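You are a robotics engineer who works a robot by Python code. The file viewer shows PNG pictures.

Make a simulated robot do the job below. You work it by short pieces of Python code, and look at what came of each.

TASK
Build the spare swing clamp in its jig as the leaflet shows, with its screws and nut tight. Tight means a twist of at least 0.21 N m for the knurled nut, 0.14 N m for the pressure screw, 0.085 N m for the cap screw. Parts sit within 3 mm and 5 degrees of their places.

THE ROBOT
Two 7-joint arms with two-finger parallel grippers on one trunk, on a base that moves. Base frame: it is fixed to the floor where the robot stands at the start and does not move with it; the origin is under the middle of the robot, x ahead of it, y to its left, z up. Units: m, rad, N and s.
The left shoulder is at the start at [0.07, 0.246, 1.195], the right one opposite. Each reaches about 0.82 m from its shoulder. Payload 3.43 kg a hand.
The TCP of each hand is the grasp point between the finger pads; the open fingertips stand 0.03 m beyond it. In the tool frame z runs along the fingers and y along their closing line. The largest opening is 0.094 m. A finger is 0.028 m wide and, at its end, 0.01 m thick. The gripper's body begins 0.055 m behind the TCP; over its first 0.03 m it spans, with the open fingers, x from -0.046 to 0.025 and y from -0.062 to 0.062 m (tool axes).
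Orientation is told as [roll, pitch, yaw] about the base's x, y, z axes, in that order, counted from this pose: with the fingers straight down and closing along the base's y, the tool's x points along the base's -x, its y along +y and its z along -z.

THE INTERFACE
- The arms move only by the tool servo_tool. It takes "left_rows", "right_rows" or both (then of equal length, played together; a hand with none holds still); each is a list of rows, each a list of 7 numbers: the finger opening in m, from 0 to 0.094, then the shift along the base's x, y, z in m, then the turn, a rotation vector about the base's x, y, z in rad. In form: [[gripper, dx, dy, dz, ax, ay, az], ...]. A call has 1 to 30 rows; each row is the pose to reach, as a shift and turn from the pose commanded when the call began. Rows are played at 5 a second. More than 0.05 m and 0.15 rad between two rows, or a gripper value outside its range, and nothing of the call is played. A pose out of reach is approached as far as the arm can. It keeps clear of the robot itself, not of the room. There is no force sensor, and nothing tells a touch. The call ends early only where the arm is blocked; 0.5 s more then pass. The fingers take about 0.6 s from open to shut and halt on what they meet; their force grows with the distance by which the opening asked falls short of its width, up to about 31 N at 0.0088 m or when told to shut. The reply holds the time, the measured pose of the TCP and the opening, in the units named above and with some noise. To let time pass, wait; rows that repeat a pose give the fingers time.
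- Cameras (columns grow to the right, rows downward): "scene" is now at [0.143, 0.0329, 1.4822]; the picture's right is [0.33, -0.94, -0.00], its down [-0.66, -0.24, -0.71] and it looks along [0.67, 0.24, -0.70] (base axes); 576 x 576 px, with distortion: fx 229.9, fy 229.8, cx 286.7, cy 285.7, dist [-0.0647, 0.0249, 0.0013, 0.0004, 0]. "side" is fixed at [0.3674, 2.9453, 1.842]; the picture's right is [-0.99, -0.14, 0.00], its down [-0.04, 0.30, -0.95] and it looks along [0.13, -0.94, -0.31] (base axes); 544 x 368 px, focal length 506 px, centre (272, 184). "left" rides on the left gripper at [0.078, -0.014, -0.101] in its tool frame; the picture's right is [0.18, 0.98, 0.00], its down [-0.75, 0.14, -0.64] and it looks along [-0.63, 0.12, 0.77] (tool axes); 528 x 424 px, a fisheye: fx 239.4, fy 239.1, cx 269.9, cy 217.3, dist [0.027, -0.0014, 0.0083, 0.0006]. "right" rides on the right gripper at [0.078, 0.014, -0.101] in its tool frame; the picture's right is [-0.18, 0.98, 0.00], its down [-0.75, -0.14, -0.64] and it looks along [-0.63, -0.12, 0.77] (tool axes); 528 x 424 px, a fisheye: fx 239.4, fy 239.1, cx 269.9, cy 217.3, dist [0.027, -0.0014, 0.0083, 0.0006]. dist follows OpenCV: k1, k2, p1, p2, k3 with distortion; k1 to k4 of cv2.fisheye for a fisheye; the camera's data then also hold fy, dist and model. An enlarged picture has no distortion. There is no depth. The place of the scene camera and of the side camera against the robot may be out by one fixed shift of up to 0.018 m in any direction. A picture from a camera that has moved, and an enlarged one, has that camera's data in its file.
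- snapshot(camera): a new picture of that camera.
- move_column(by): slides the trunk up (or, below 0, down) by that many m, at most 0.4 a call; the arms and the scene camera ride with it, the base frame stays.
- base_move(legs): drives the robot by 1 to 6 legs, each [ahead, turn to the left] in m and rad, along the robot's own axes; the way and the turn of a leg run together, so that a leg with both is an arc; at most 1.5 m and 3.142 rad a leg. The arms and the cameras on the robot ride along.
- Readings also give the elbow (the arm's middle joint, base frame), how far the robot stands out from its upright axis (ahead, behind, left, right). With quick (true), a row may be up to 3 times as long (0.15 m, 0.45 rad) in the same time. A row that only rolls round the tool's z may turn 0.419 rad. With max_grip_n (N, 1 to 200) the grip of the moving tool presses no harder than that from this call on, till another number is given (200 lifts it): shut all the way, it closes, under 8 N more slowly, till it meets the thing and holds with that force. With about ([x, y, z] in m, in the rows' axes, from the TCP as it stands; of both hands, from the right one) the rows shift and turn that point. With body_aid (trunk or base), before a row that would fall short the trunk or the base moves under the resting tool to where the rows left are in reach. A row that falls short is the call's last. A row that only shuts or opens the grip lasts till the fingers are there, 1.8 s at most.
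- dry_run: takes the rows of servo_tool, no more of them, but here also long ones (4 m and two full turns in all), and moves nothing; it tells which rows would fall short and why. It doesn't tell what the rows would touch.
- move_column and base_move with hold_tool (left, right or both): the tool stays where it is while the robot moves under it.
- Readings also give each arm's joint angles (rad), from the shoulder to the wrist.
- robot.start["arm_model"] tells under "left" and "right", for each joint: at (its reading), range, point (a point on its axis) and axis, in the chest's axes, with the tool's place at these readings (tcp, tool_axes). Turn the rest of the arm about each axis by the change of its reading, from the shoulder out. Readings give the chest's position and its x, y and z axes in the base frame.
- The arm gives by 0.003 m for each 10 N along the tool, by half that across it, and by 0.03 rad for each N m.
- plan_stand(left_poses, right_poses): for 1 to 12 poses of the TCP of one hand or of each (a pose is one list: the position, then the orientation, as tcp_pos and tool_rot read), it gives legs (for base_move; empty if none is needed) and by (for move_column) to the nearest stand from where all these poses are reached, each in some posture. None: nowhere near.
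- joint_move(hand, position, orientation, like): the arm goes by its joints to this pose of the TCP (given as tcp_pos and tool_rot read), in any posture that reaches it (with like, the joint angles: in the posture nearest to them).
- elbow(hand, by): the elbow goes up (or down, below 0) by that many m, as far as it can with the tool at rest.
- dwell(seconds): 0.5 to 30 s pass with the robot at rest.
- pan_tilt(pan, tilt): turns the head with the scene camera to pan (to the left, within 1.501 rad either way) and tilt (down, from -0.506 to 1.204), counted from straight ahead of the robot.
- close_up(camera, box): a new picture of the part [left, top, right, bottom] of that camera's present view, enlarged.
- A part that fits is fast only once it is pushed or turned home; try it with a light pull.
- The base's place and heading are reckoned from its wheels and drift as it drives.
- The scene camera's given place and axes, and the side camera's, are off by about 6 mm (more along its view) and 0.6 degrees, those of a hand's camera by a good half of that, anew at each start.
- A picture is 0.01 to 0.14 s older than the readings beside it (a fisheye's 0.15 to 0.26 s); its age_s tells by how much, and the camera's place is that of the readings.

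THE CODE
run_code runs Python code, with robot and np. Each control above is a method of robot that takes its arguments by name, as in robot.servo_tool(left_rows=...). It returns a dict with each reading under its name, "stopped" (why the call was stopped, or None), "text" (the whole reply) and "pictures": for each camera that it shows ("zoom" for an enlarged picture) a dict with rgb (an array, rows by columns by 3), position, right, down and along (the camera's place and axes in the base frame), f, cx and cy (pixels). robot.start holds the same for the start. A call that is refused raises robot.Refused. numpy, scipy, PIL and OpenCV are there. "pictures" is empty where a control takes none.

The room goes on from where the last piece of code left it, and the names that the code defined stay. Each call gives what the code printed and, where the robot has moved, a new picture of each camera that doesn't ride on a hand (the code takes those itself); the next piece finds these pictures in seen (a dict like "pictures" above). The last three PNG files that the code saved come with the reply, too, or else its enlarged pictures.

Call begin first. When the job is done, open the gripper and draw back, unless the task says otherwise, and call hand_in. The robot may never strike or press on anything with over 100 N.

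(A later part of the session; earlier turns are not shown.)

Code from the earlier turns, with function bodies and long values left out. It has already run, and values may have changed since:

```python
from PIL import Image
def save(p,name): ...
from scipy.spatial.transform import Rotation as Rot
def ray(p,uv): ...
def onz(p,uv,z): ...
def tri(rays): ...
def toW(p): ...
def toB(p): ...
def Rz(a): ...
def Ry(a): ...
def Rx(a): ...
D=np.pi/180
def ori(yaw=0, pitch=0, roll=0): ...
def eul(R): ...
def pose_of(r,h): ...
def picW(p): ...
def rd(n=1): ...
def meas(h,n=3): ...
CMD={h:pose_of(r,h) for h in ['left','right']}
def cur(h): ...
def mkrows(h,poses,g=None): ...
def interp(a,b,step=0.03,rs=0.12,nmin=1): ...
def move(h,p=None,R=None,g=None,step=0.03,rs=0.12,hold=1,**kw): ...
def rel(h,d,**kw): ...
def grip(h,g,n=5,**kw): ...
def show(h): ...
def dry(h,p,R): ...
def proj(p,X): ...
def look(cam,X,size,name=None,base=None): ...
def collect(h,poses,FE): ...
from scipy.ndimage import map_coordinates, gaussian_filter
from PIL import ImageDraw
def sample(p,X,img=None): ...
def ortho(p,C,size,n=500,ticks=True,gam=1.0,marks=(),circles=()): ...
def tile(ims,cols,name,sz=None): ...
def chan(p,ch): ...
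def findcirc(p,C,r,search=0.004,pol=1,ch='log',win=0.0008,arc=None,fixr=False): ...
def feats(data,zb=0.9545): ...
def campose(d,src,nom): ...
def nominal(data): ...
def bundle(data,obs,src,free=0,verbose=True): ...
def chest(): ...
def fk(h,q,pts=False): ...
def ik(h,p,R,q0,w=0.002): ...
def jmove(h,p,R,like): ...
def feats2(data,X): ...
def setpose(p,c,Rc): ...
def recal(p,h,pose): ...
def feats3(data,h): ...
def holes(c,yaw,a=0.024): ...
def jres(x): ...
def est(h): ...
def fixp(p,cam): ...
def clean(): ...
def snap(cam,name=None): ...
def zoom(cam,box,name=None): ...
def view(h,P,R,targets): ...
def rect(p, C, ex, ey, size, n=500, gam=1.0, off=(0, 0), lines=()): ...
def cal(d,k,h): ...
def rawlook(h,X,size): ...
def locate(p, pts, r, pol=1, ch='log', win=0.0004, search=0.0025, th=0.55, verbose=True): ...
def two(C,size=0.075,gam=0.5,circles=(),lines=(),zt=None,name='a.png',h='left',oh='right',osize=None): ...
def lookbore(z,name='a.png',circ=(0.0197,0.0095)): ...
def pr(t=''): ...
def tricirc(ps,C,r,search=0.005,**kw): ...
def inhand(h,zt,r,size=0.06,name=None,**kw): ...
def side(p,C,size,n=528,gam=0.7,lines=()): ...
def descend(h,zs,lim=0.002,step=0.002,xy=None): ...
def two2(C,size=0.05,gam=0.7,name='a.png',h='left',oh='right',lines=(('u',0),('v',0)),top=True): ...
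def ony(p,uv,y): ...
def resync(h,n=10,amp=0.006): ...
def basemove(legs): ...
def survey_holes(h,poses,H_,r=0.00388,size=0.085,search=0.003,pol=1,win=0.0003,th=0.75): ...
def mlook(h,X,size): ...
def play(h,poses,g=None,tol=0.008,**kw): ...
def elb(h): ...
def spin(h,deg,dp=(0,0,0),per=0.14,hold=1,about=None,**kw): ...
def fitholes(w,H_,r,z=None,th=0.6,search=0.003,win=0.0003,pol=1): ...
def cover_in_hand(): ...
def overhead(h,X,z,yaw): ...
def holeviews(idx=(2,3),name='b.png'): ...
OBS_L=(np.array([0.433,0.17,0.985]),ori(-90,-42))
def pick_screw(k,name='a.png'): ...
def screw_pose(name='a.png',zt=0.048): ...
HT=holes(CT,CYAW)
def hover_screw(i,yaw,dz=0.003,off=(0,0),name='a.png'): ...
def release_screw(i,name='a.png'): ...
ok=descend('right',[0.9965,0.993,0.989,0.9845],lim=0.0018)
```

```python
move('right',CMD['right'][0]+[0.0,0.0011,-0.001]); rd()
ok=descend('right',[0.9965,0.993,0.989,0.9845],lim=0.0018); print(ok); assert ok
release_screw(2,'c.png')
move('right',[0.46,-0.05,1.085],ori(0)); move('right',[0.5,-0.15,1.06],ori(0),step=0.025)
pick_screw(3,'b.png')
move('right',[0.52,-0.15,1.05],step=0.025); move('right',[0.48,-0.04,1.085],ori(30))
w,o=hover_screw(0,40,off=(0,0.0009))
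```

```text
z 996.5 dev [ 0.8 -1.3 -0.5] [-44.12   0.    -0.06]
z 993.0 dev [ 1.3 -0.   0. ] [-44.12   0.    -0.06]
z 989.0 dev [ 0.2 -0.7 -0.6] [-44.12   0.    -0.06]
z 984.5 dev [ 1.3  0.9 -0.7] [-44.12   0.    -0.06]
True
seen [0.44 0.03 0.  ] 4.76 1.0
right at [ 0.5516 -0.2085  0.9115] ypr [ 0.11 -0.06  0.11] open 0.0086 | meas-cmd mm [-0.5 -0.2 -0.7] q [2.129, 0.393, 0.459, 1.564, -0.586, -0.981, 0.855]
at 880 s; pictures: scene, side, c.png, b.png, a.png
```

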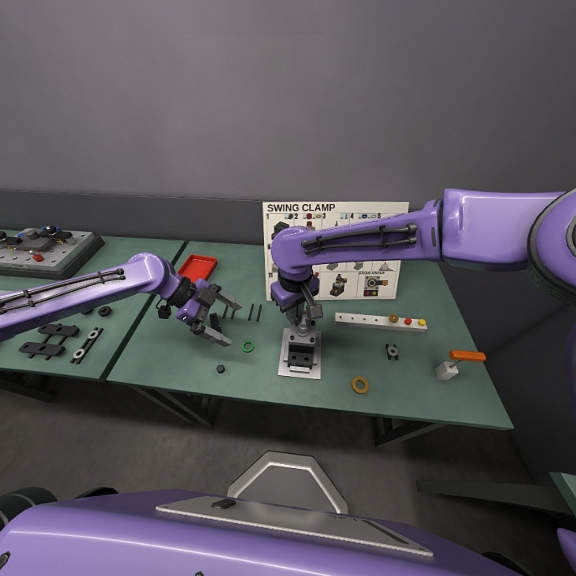

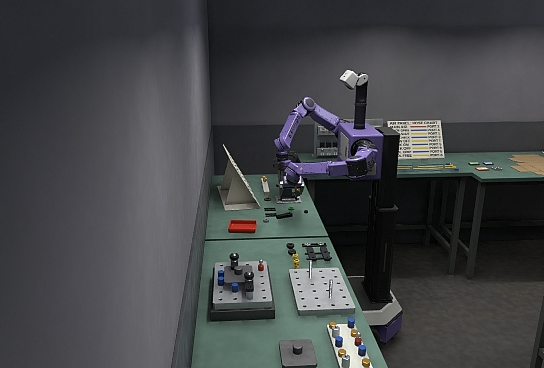

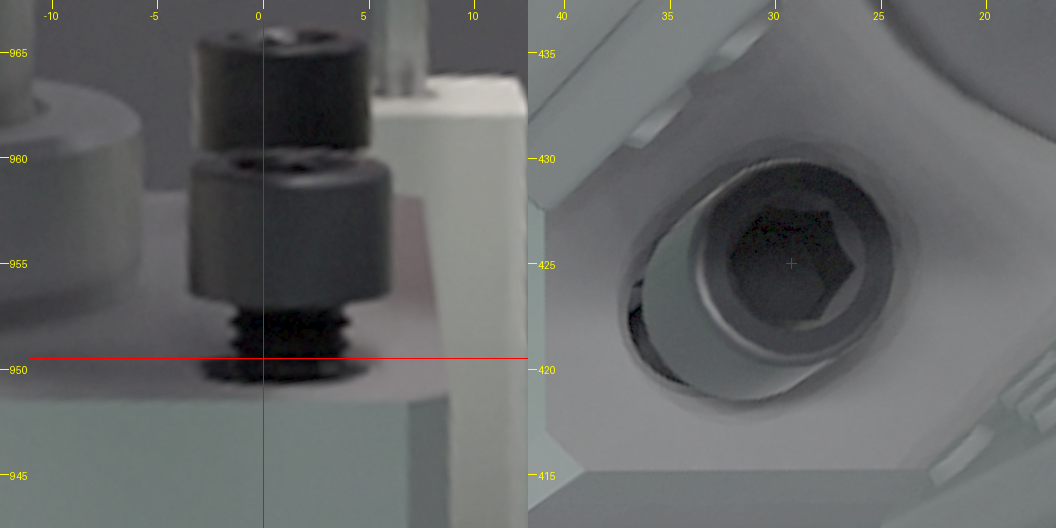

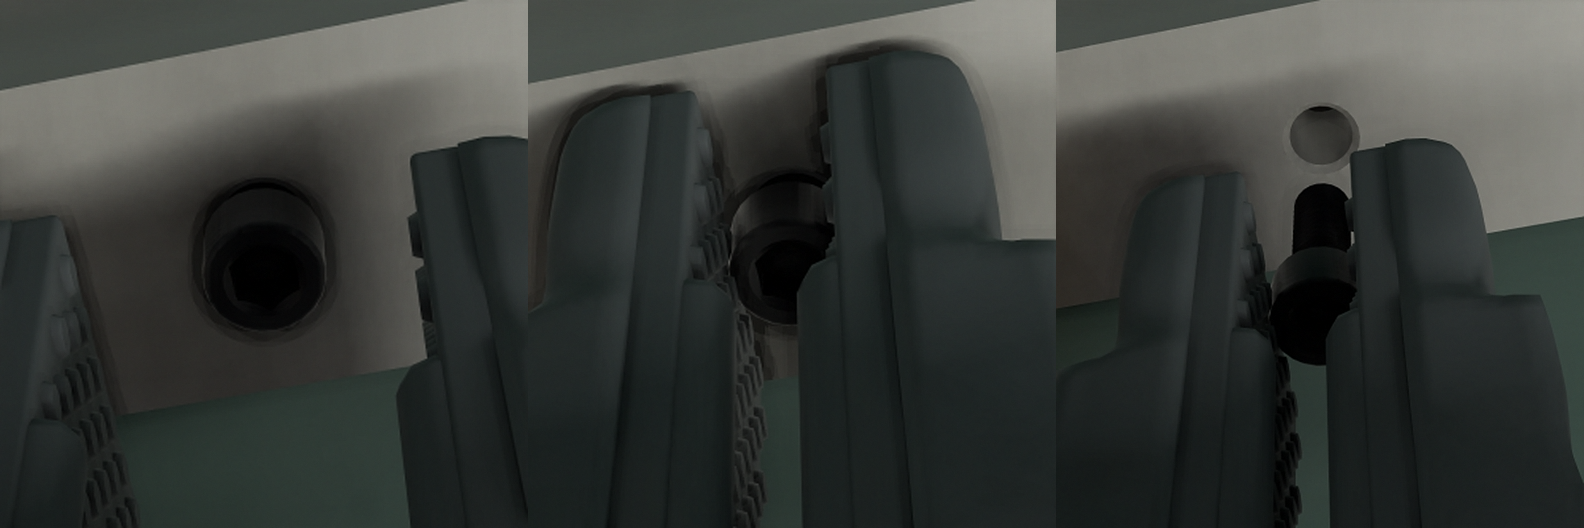

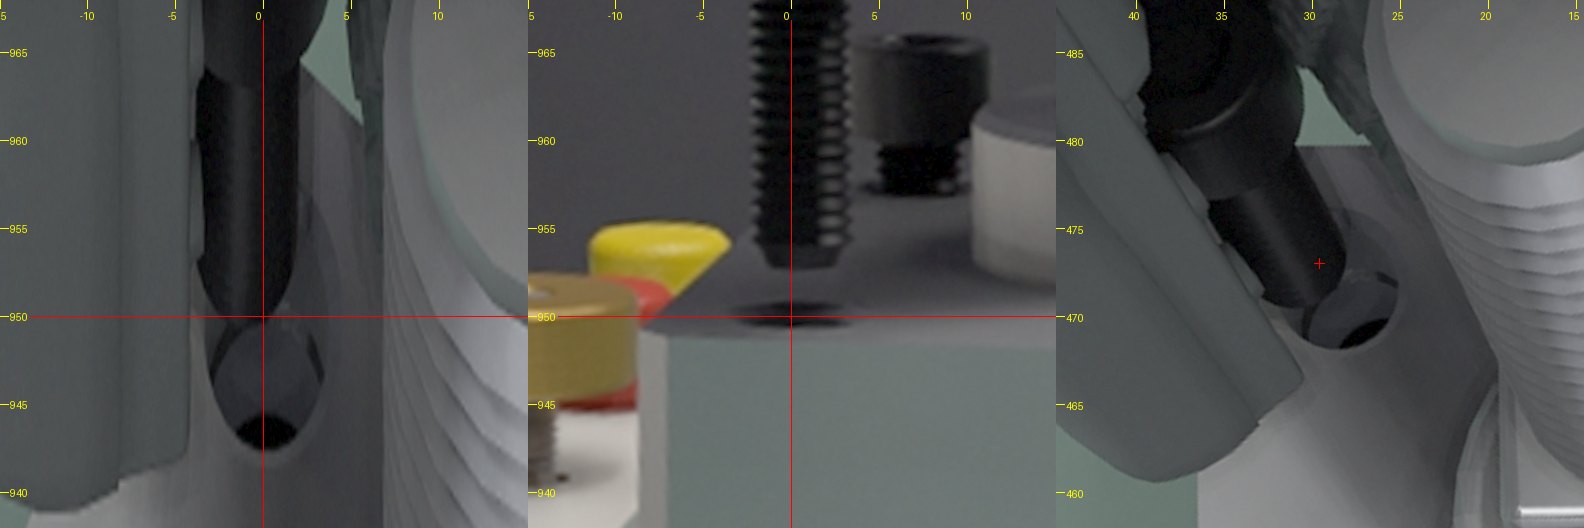

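```python
move('right',CMD['right'][0]+[0.0005,-0.0012,-0.001],ori(43)); rd()
ok=descend('right',[0.9965,0.993,0.989,0.9850],lim=0.0018); print(ok); assert ok
release_screw(0,'c.png')
move('right',[0.45,-0.2,1.09],ori(0),g=0.06)
KY=np.array([0.41,-0.372,0.985])
k1=view('right',[0.47,-0.38,1.08],ori(0),[(KY,0.13)])[0]
k2=view('right',[0.42,-0.39,1.08],ori(80),[(KY,0.13)])[0]
k3=look('left',KY+[0,0,-0.06],0.17)
tile([ortho(k1,KY,0.12,528),ortho(k2,KY,0.12,528),side(k3,KY+[0,0,-0.06],0.15)],3,'a.png')
```

```text
z 996.5 dev [ 0.6 -0.5 -0.7] [42.97 -0.06 -0.06]
z 993.0 dev [ 0.7  0.3 -0.5] [42.97 -0.06 -0.06]
z 989.0 dev [-0.4  1.2  0.5] [42.97 -0.06 -0.06]
z 985.0 dev [ 0.9 -0.1 -0.3] [42.97 -0.06 -0.06]
True
at 899 s; pictures: scene, side, c.png, a.png
```

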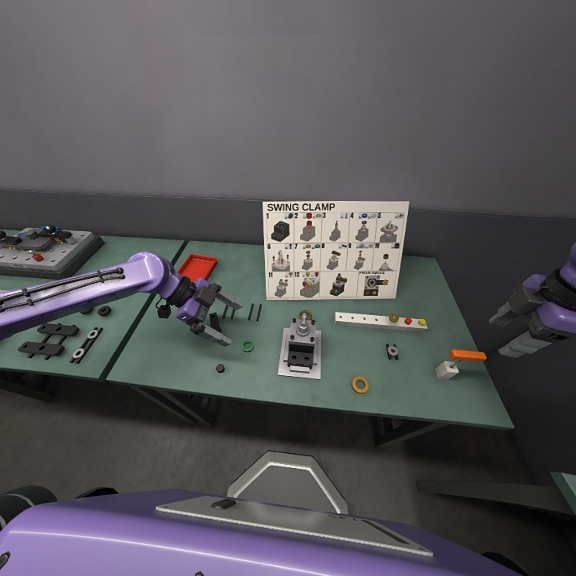

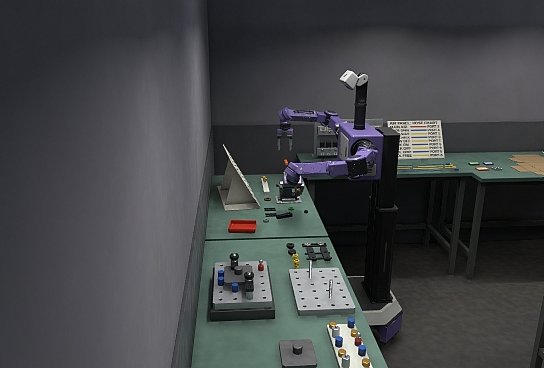

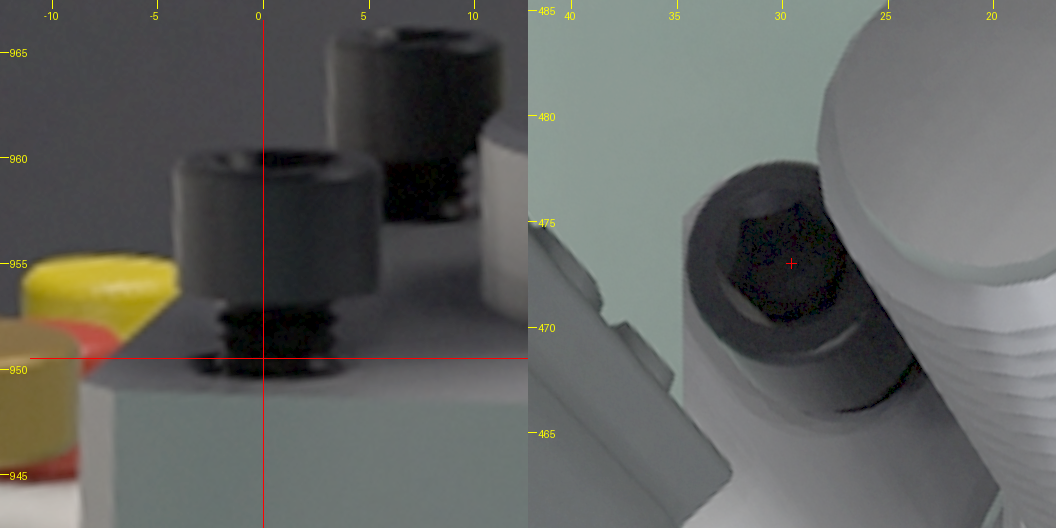

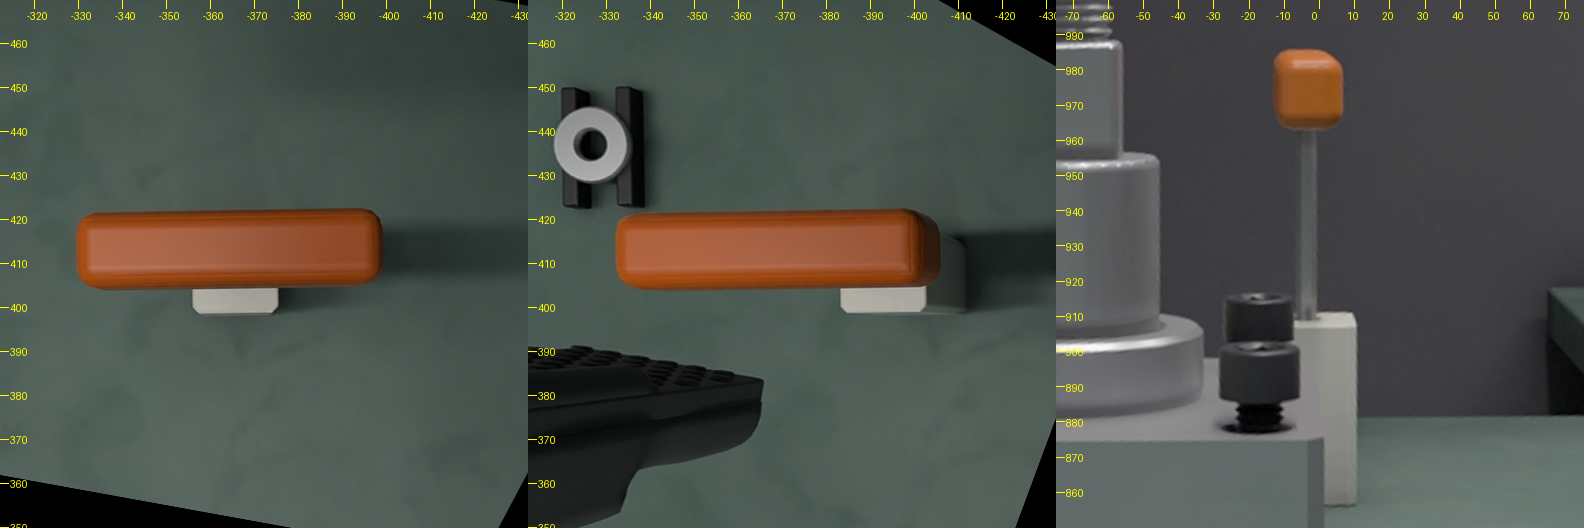

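```python
KY=np.array([0.4135,-0.3645,0.985])
move('right',[KY[0],KY[1],1.05],ori(91),g=0.04); move('right',[KY[0],KY[1],1.02],step=0.01); rd(); show('right')
w=look('right',KY+[0,0,-0.01],0.1)
im=ortho(w,KY+[0,0,-0.003],0.1,528,marks=[KY])
w2=look('right',[KY[0],KY[1],0.91],0.07)
tile([im,ortho(w2,[KY[0],KY[1],0.91],0.05,528,marks=[KY])],2,'a.png')
```

```text
right at [ 0.4122 -0.3654  1.02  ] ypr [91.1   0.   -0.11] open 0.04 | meas-cmd mm [-1.3 -0.9  0. ] q [2.597, 1.503, 0.595, 2.117, -0.874, -1.925, -0.368]
at 902 s; pictures: scene, side, a.png
```

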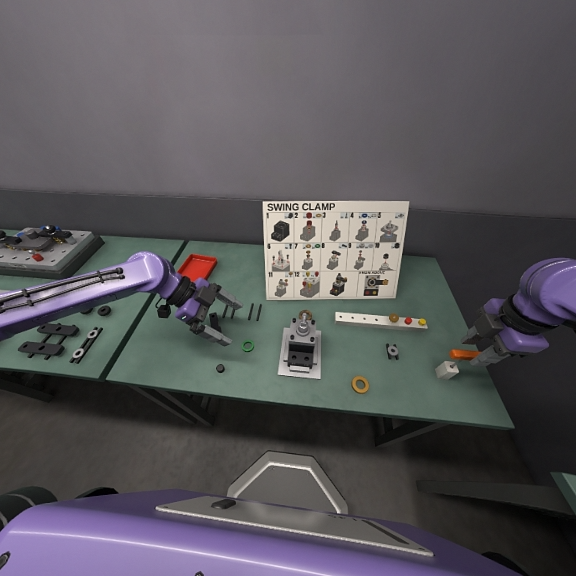

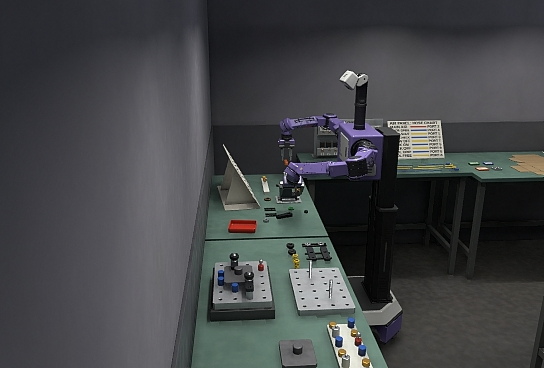

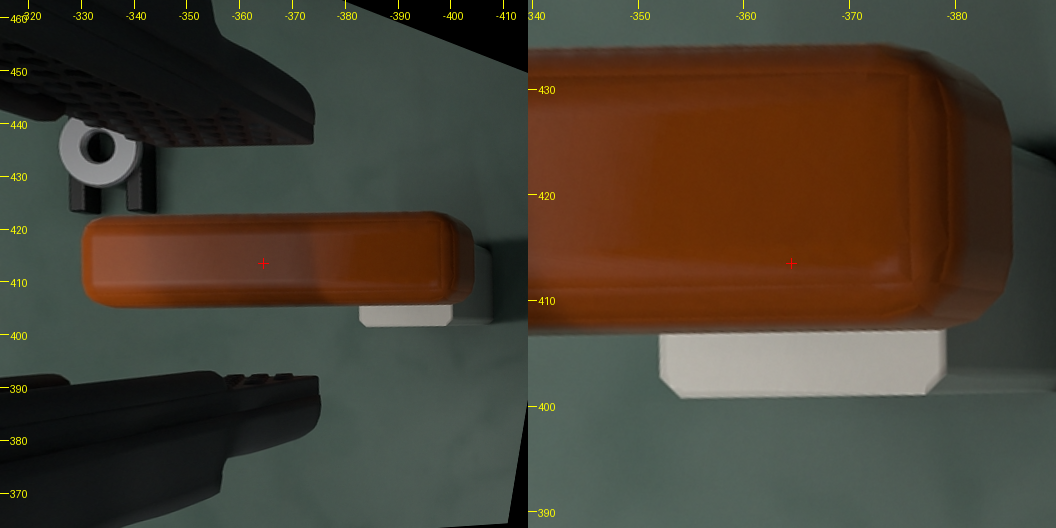

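```python
KP=np.array([0.4141,-0.3650,0.980])
move('right',KP,step=0.008); rd(); show('right')
grip('right',0.0,n=8,max_grip_n=31); show('right')
KEYHOME=(CMD['right'][0].copy(),CMD['right'][1].copy())
rel('right',[0,0,0.065],step=0.006); rd()
p,R=est('right'); w=look('right',p+[0,0,-0.11],0.07); s_=look('scene',p+[0,0,-0.07],0.2)
tile([w,s_],2,'a.png',528)
```

```text
right at [ 0.414  -0.3661  0.9793] ypr [91.1   0.   -0.11] open 0.04 | meas-cmd mm [-0.1 -1.1 -0.7] q [2.522, 1.492, 0.546, 2.112, -1.005, -1.773, -0.442]
right at [ 0.4141 -0.3662  0.9793] ypr [91.1   0.   -0.17] open 0.0217 | meas-cmd mm [-0.  -1.2 -0.7] q [2.52, 1.492, 0.546, 2.112, -1.005, -1.773, -0.442]
at 909 s; pictures: scene, side, a.png
```

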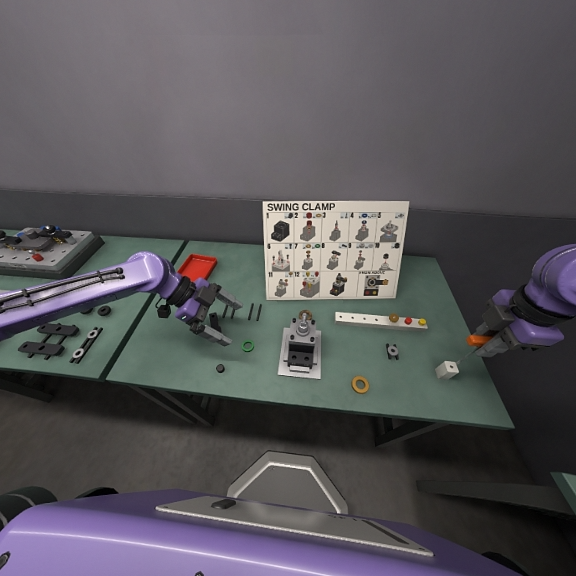

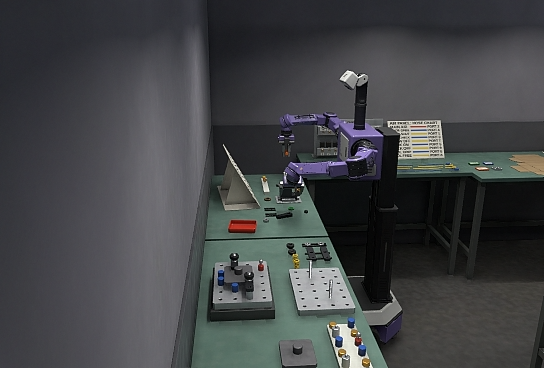

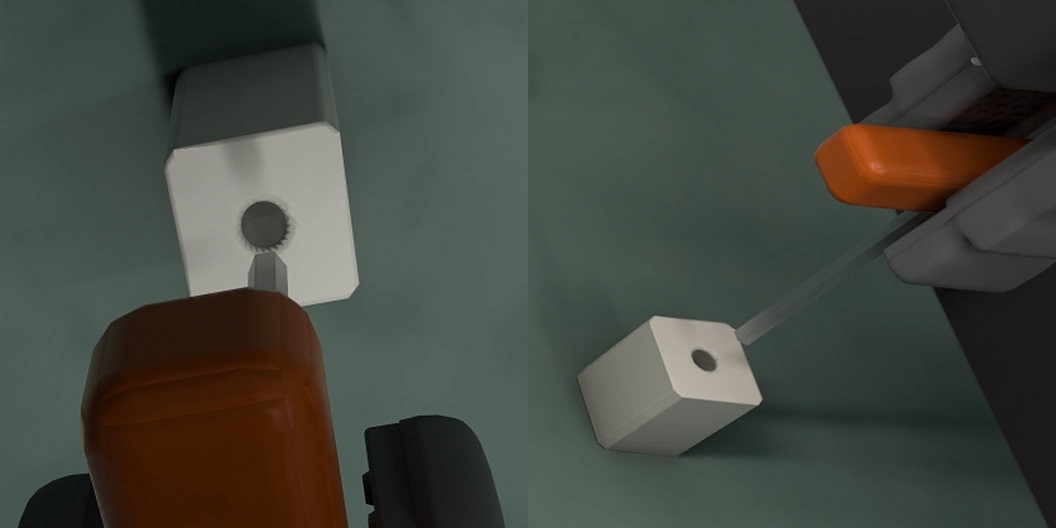

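```python
hs=findcirc(w,[KP[0],KP[1],0.91],0.0035,0.004,1,win=0.0006); print(hs['C'],hs['r'])
move('right',KP+[0,0,0.05],step=0.005); rd()
w=look('right',[KP[0],KP[1],0.912],0.04); s_=look('scene',[KP[0],KP[1],0.92],0.1); o=look('left',[KP[0],KP[1],0.915],0.06)
tile([side(w,[KP[0],KP[1],0.912],0.03,lines=[('u',0)]),s_,side(o,[KP[0],KP[1],0.912],0.03,lines=[('u',0)])],3,'a.png',528)
```

```text
[ 0.4139 -0.3649  0.91  ] 0.003628757586749431
at 911 s; pictures: scene, side, a.png
```

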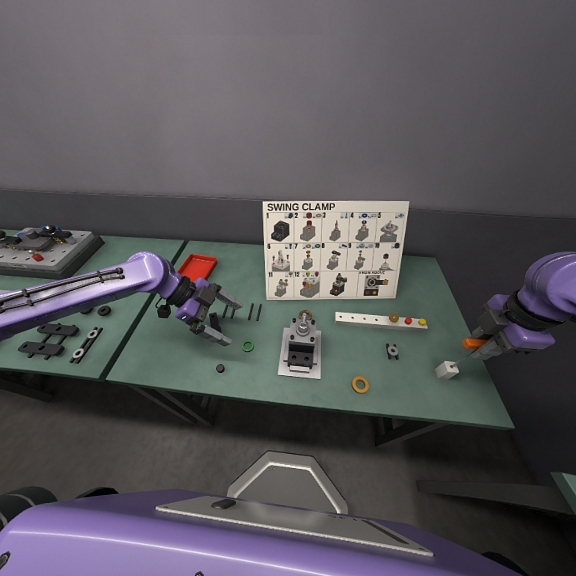

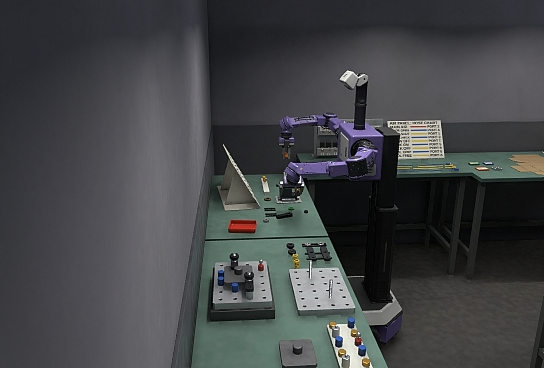

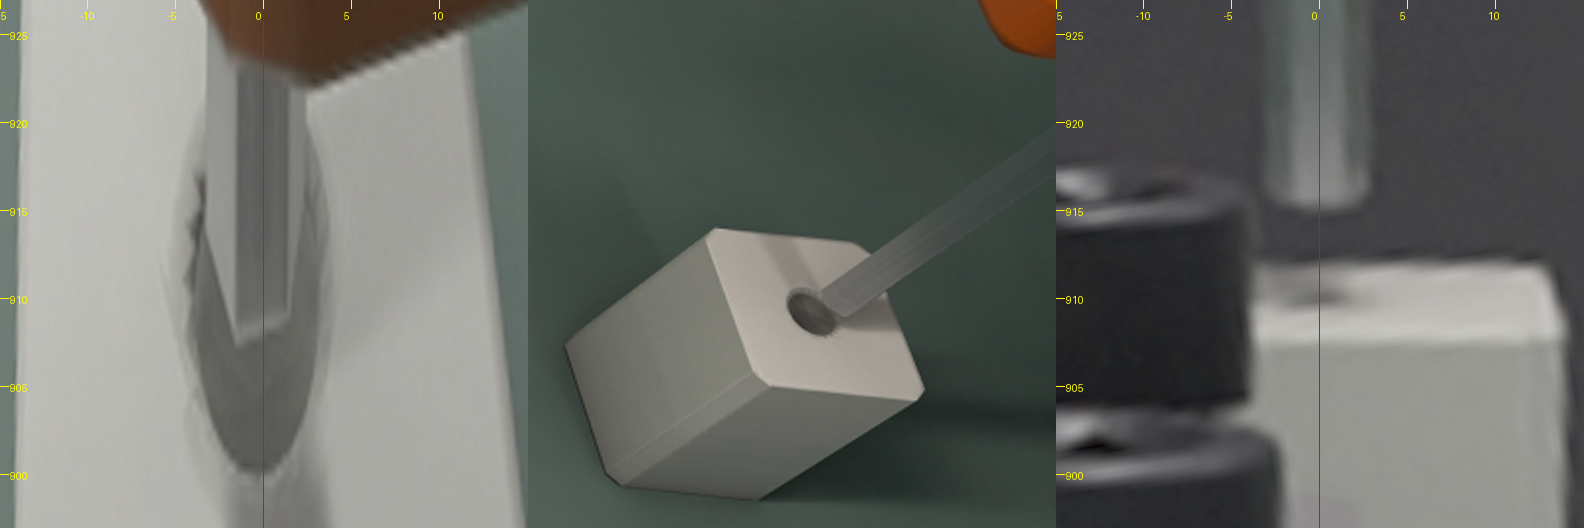

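```python
ok=descend('right',[1.022,1.01,0.995,0.9805],lim=0.002,step=0.004); assert ok
grip('right',0.036,n=5); KP2=KP+[0,0,-0.021]; move('right',KP2,step=0.006); rd()
grip('right',0.0,n=8,max_grip_n=31); show('right')
KEYHOME=(CMD['right'][0].copy(),CMD['right'][1].copy())
rel('right',[0,0,0.065],step=0.006); rel('right',[0,0.02,0.04])
move('right',[0.40,-0.2,1.09]); move('right',[0.395,-0.075,1.09],ori(90)); show('right')
def keycal(yaws,P=(0.395,-0.075,1.085),Lt=0.0935,Rk=np.eye(3)):
    out=[]
    for y in yaws:
        cy=eul(CMD['right'][1])[0] if not out else out[-1][0]
        spin('right',y-cy); move('right',P); rd(); p,R=est('right')
        o=look('left',p+[0,0,-0.065],0.08); o2=look('left',p+[0,0,-Lt],0.03)
        out.append((y,p,R,o,o2))
    return out
KC=keycal([90,180,90,0])
tile([rect(o,p+[0,0,-0.065],[1,0,0],[0,0,1],0.07,400,gam=0.6,off=(0,-0.065),lines=[('u',0)]) for y,p,R,o,o2 in KC]+[rect(o2,p+[0,0,-0.091],[1,0,0],[0,0,1],0.016,400,gam=0.6,off=(0,-0.091),lines=[('u',0)]) for y,p,R,o,o2 in KC],4,'a.png')
print([eul(k[2]).round(2) for k in KC])
```

```text
z 1022.0 dev [ 0.4 -1.1 -1.1] [91.1  -0.11 -0.17]
z 1010.0 dev [ 0.6 -0.5 -0.5] [91.1   0.   -0.11]
z 995.0 dev [-1.3 -0.8 -0.7] [91.1   0.   -0.11]
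z 980.5 dev [ 0.7 -0.3  0.3] [91.1   0.   -0.11]
right at [ 0.4138 -0.3657  0.959 ] ypr [91.1   0.   -0.11] open 0.0217 | meas-cmd mm [-0.3 -0.7  0. ] q [2.489, 1.478, 0.511, 2.107, -1.068, -1.689, -0.475]
right at [ 0.3951 -0.0777  1.0896] ypr [90.18 -0.17  0.11] open 0.0217 | meas-cmd mm [ 0.1 -2.7 -0.4] q [2.416, 0.555, 1.004, 2.068, -0.527, -1.47, 0.066]
[array([90.19, -0.07,  0.07]), array([179.91,  -0.11,   0.07]), array([90.12, -0.19,  0.07]), array([ 0.11,  0.04, -0.  ])]
at 943 s; pictures: scene, side, a.png
```

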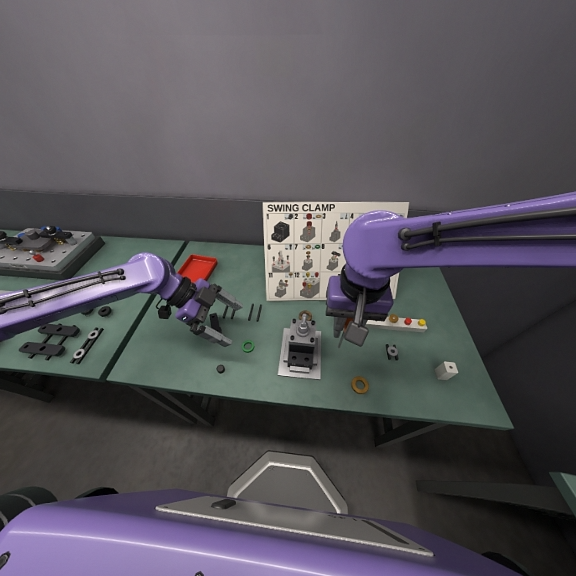

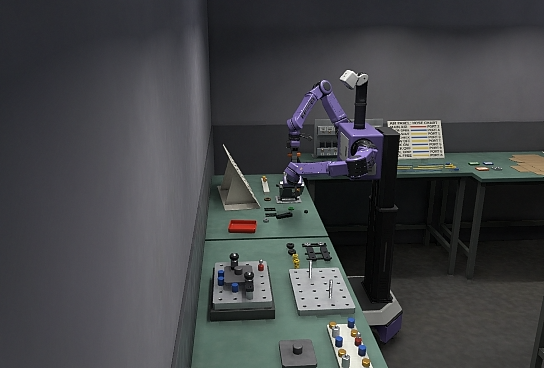

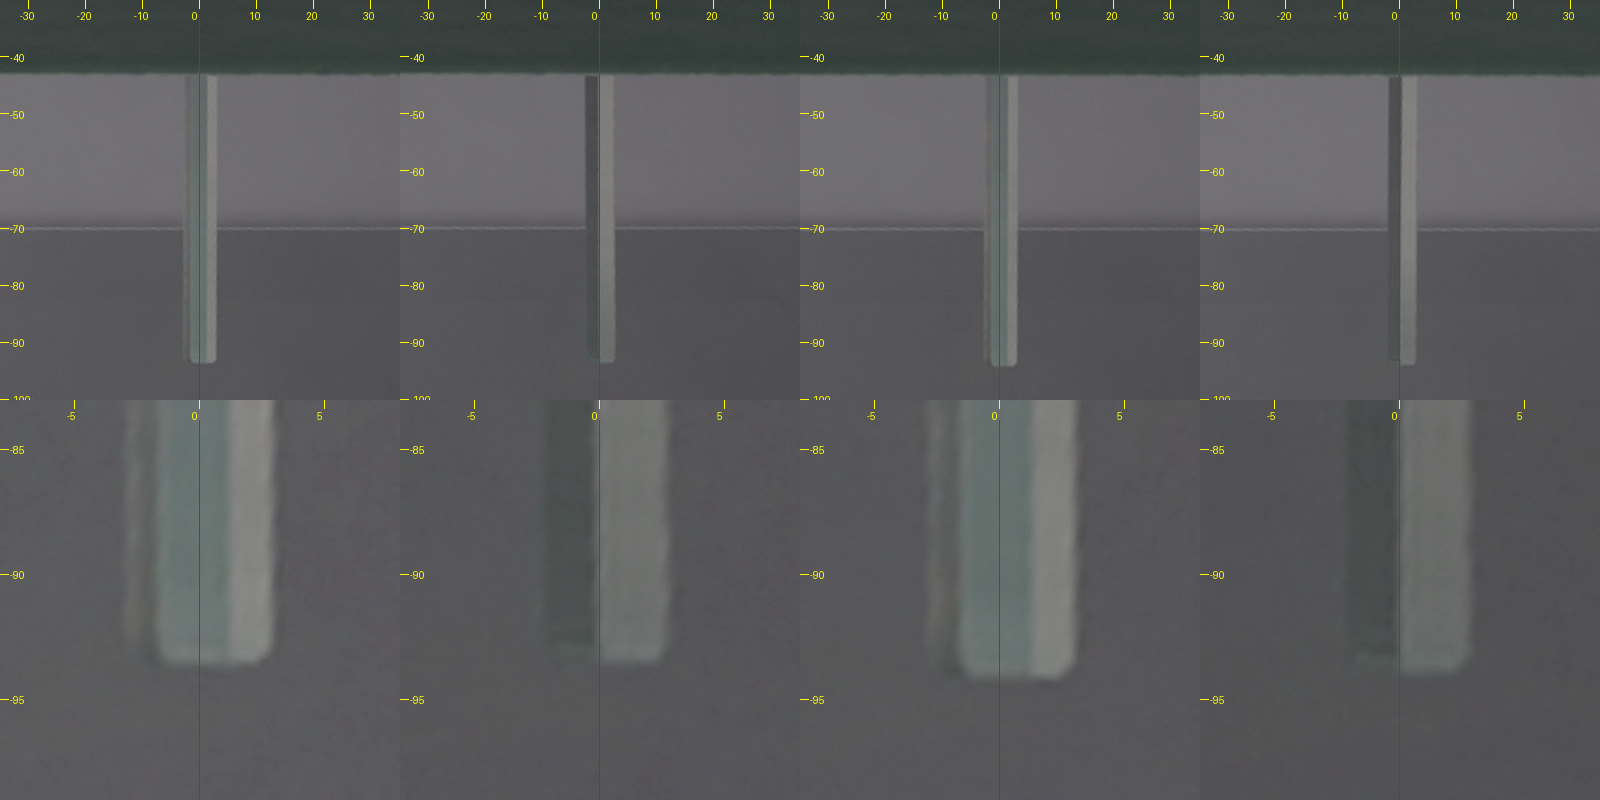

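```python
LT=0.0937
def findhex(w,X,z,name=None):
    X=np.array([X[0],X[1],z]); f=findcirc(w,X,0.0047,0.002,1,win=0.0005,arc=None)
    d=X-w['position']; a=np.arctan2(d[1],d[0])/D
    f=findcirc(w,f['C'] if f else X,0.0048,0.001,1,win=0.0004,arc=(a,100)); C=f['C']
    im=gaussian_filter(chan(w,'log'),0.6); th=np.arange(0,360,2)*D; rs=np.linspace(0.0018,0.0038,41)
    P=np.zeros((len(th),41,3))+C; P[...,0]+=np.cos(th)[:,None]*rs; P[...,1]+=np.sin(th)[:,None]*rs
    g=abs(np.gradient(gaussian_filter(sample(w,P,im),(0.5,1.0)),axis=1)); best=[]
    for a0 in np.arange(0,60,1):
        sc=[]
        for ap in np.arange(0.0024,0.0030,0.00005):
            r=ap/np.cos(((th-a0*D)%(60*D))-30*D); sc.append(np.sqrt(map_coordinates(g,[np.arange(len(th)),(r-0.0018)/0.00005],order=1)).mean())
        best.append((max(sc),a0,0.0024+0.00005*np.argmax(sc)))
    s,a0,ap=max(best); contrast=s/min(best)[0]
    I=Image.fromarray(ortho(w,C,0.014,300,gam=0.45,ticks=False)); dr=ImageDraw.Draw(I)
    for k in range(6):
        t=(a0+60*k)*D
        dr.line([149.5-np.sin(t)*0.0036/0.014*300,149.5-np.cos(t)*0.0036/0.014*300,149.5-np.sin(t)*0.0045/0.014*300,149.5-np.cos(t)*0.0045/0.014*300],fill='red')
    print('head',(C*1e3).round(2),'r %.2f'%(f['r']*1e3),'vertex angle',a0,'apothem %.2f'%(ap*1e3),'contrast %.2f'%contrast)
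    return C,a0,np.array(I)
move('right',[0.395,-0.075,1.135]); spin('right',90)
ims=[];HX={}
for P,idx in [([0.437,0.06,1.135],(3,2)),([0.485,0.06,1.135],(1,0))]:
    move('right',P); rd()
    for i in idx:
        w=look('right',HT[i]+[0,0,0.01],0.035); C,a0,im=findhex(w,HT[i],0.9597); HX[i]=(C,a0); ims.append(im)
tile(ims,4,'a.png')
```

```text
head [426.15 -18.52 959.7 ] r 4.97 vertex angle 22 apothem 3.00 contrast 1.14
head [424.95  28.35 959.7 ] r 4.86 vertex angle 27 apothem 3.00 contrast 1.09
head [474.13 -18.12 959.7 ] r 4.55 vertex angle 34 apothem 3.00 contrast 1.14
head [472.72  28.97 959.7 ] r 4.88 vertex angle 45 apothem 2.95 contrast 1.13
at 951 s; pictures: scene, side, a.png
```

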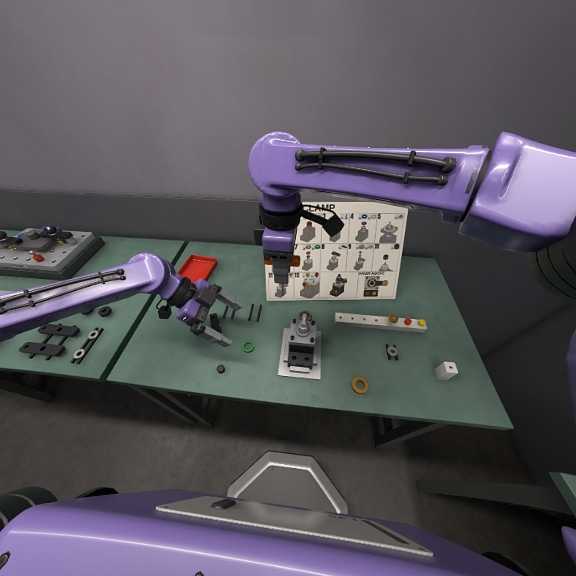

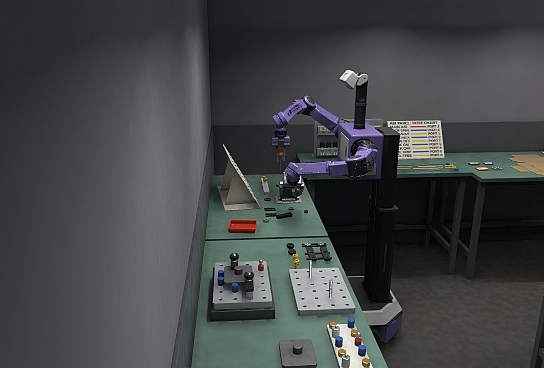

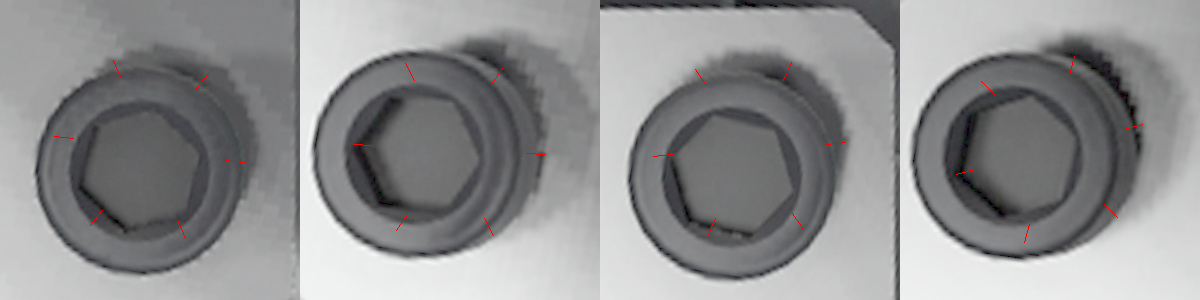

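```python
HX={3:(np.array([0.42515,-0.01798,0.9597]),198.5),2:(np.array([0.42485,0.0300,0.9597]),175.5),1:(np.array([0.47294,-0.01726,0.9597]),166.0),0:(np.array([0.47246,0.0305,0.9597]),198.0)}
YAW={'right':90.0}
def toyaw(y,dp=(0,0,0),per=0.14,hold=1,**kw):
    r=spin('right',y-YAW['right'],dp,per=per,hold=hold,**kw); YAW['right']=y; return r
def hover_key(i,gap=0.0015,name='a.png',travel=True):
    C,y=HX[i]
    if travel:
        p=CMD['right'][0]; move('right',[p[0],p[1],1.13],step=0.015)
        move('right',[C[0],C[1],1.13],step=0.02); toyaw(y)
        move('right',[C[0],C[1],C[2]+LT+0.008],step=0.015)
    move('right',[C[0],C[1],C[2]+LT+gap],step=0.003); rd(); show('right')
    return keyview(C,name)
def keyview(C,name='a.png'):
    return two2(C,size=0.018,gam=0.55,h='right',oh='left',name=name)
print(eul(CMD['right'][1]))
w,o=hover_key(3)
```

```text
[90.  0.  0.]
right at [ 0.4257 -0.0198  1.0545] ypr [-161.4    -0.11   -0.11] open 0.0217 | meas-cmd mm [ 0.6 -1.8 -0.4] q [1.799, 0.475, 1.508, 1.869, -0.761, -1.883, -1.461]
at 959 s; pictures: scene, side, a.png
```

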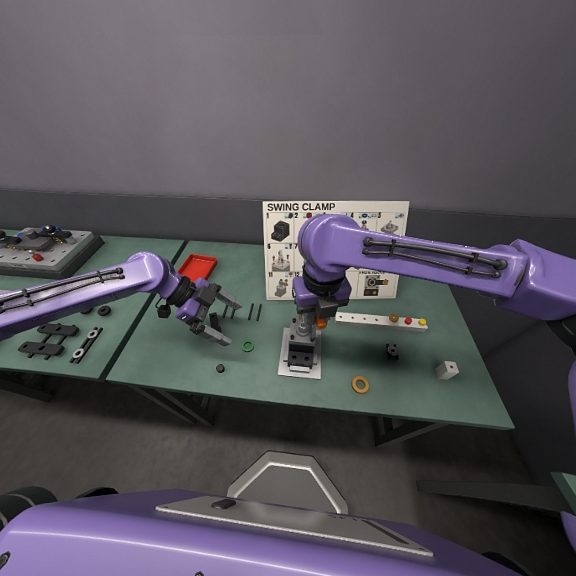

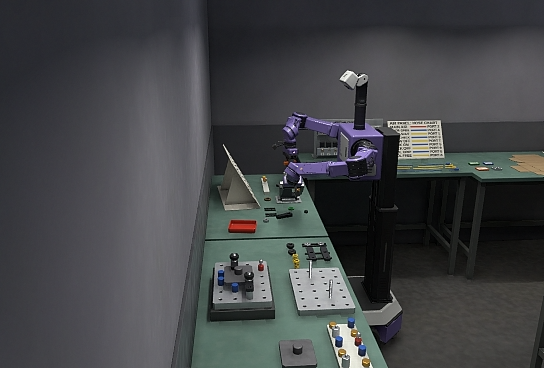

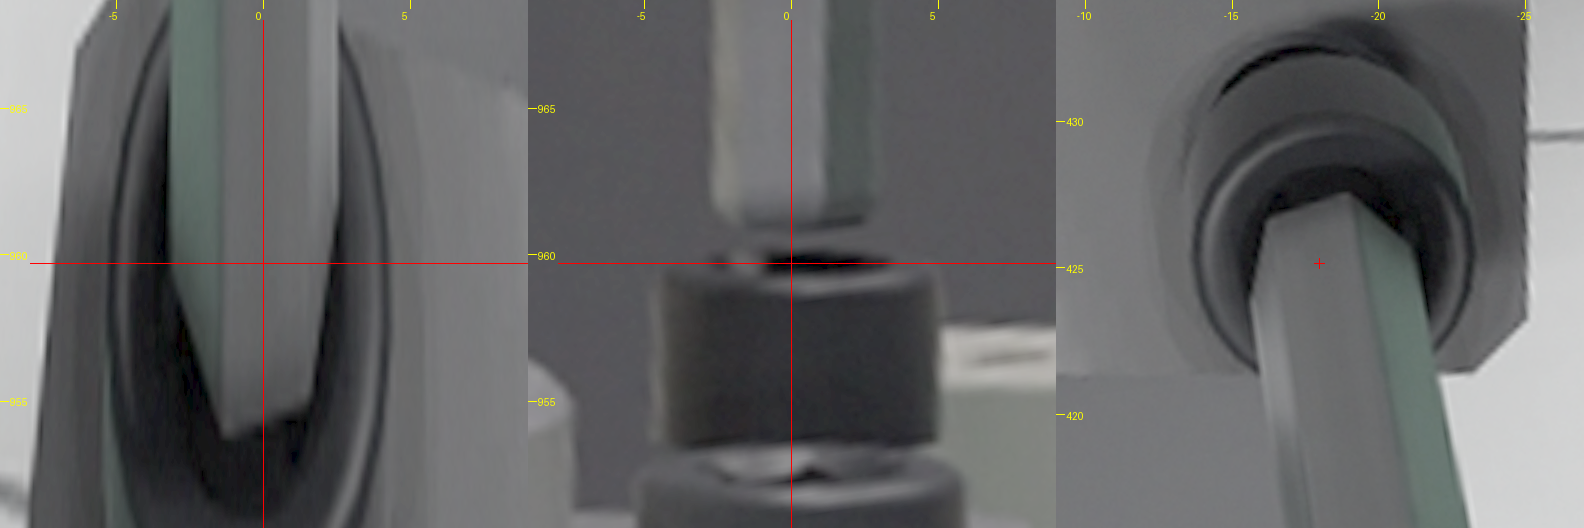

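```python
ok=descend('right',[1.052,1.050,1.0485],lim=0.0025); print(ok)
def sideview(i,size=0.09,zc=0.99):
    C=HX[i][0]; o=look('left',[C[0],C[1],zc],size*1.1); o2=look('left',[C[0],C[1],0.956],0.03)
    return [side(o,[C[0],C[1],zc],size,lines=[('u',0),('v',1.0234)]),side(o2,[C[0],C[1],0.956],0.02,gam=0.55,lines=[('u',0),('v',0.950)])]
tile(sideview(3),2,'a.png')
```

```text
z 1052.0 dev [-0.2 -0.7  0.1] [-161.4    -0.23    0.  ]
z 1050.0 dev [-0.4 -0.8  2.1] [-161.4    0.     0. ]
z 1048.5 dev [-0.8 -0.6  4.1] [-161.34    0.17    0.11]
False
at 962 s; pictures: scene, side, a.png
```

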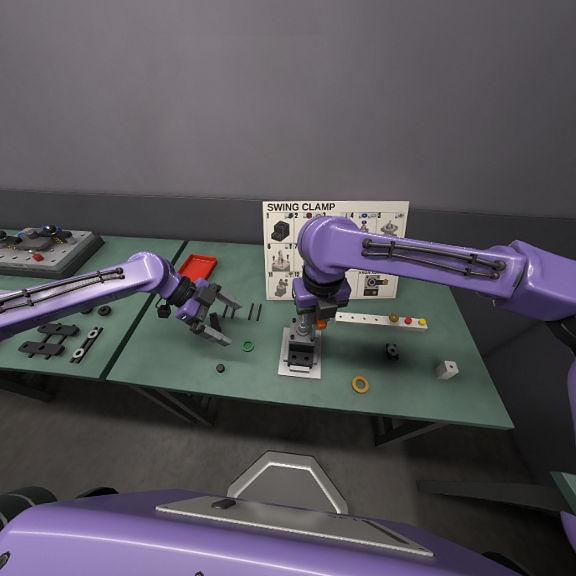

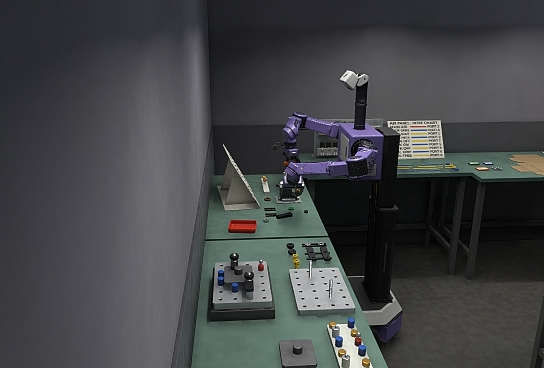

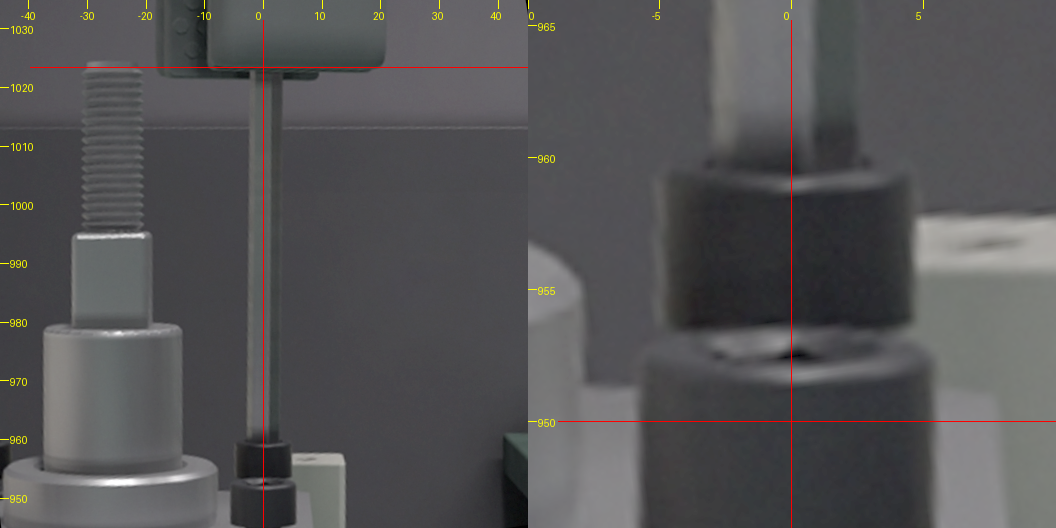

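```python
def dev(h='right'): return ((cur(h)[0]-CMD[h][0])*1e3).round(1), round(float(Rot.from_matrix(cur(h)[1]@CMD[h][1].T).as_rotvec()[2]/D),2)
def tipz():
    # height of the right fingertips, read by the left camera
    p=CMD['right'][0]; o=look('left',[p[0],p[1],1.02],0.05); return o
move('right',CMD['right'][0]*[1,1,0]+[0,0,1.0503]); ims=[]
for y in [203,194,188,180]:
    toyaw(y,per=0.04); rd(); print(y,dev()); ims.append(side(tipz(),[CMD['right'][0][0],CMD['right'][0][1],1.02],0.04,400,lines=[('v',1.0234)]))
tile(ims,4,'a.png')
```

```text
203 (array([-1.1, -0.4,  2.4]), 0.01)
194 (array([-0.9, -0.5,  2.4]), 0.19)
188 (array([-0.5, -0.2,  2.4]), 0.11)
180 (array([-0.8, -0.6,  2.3]), 0.03)
at 969 s; pictures: scene, side, a.png
```

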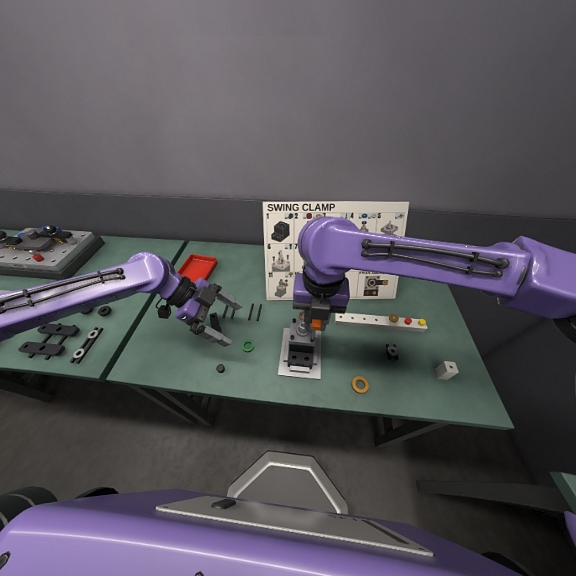

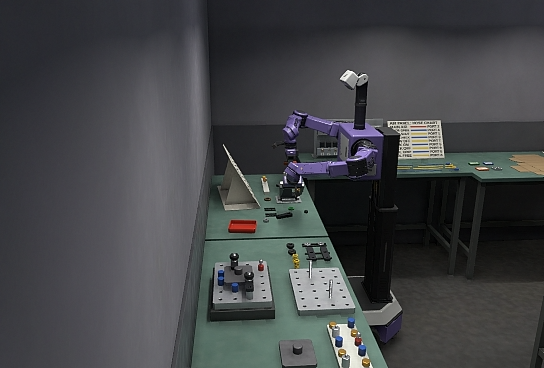

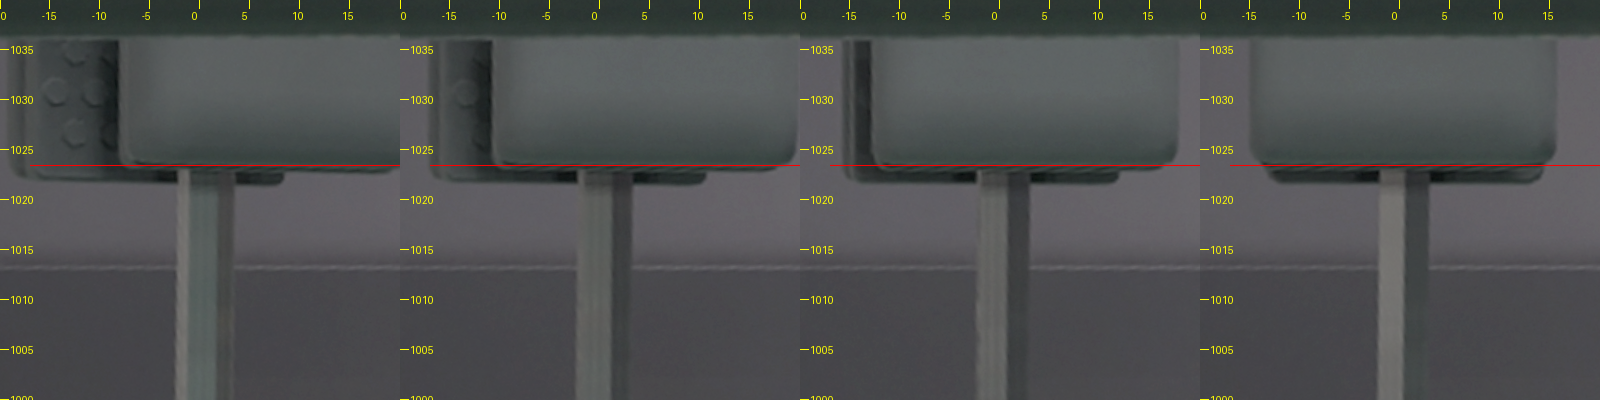

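```python
C=HX[3][0]
move('right',[C[0],C[1],1.058],step=0.003); rd()
w0=look('right',C,0.025)
move('right',[C[0]-0.012,C[1]-0.004,1.058],step=0.005); rd()
w=look('right',C,0.025); o=look('left',C,0.025)
def hexim(w,C,a0=None,size=0.014,n=500):
    I=Image.fromarray(ortho(w,C,size,n,gam=0.45,ticks=False)); dr=ImageDraw.Draw(I); c=(n-1)/2; k=n/size
    for a in range(0,360,10):
        t=a*D; r0,r1=(0.0058,0.0066) if a%30 else (0.0054,0.0066)
        dr.line([c-np.sin(t)*r0*k,c-np.cos(t)*r0*k,c-np.sin(t)*r1*k,c-np.cos(t)*r1*k],fill='yellow')
    dr.line([c-4,c,c+4,c],fill='red'); dr.line([c,c-4,c,c+4],fill='red')
    if a0 is not None:
        pts=[(c-np.sin((a0+60*j)*D)*0.00308*k,c-np.cos((a0+60*j)*D)*0.00308*k) for j in range(7)]; dr.line(pts,fill='red')
    return np.array(I)
tile([hexim(w0,C),hexim(w,C),side(o,C+[0,0,-0.003],0.02,500,gam=0.55)],3,'a.png')
```

```text
at 972 s; pictures: scene, side, a.png
```

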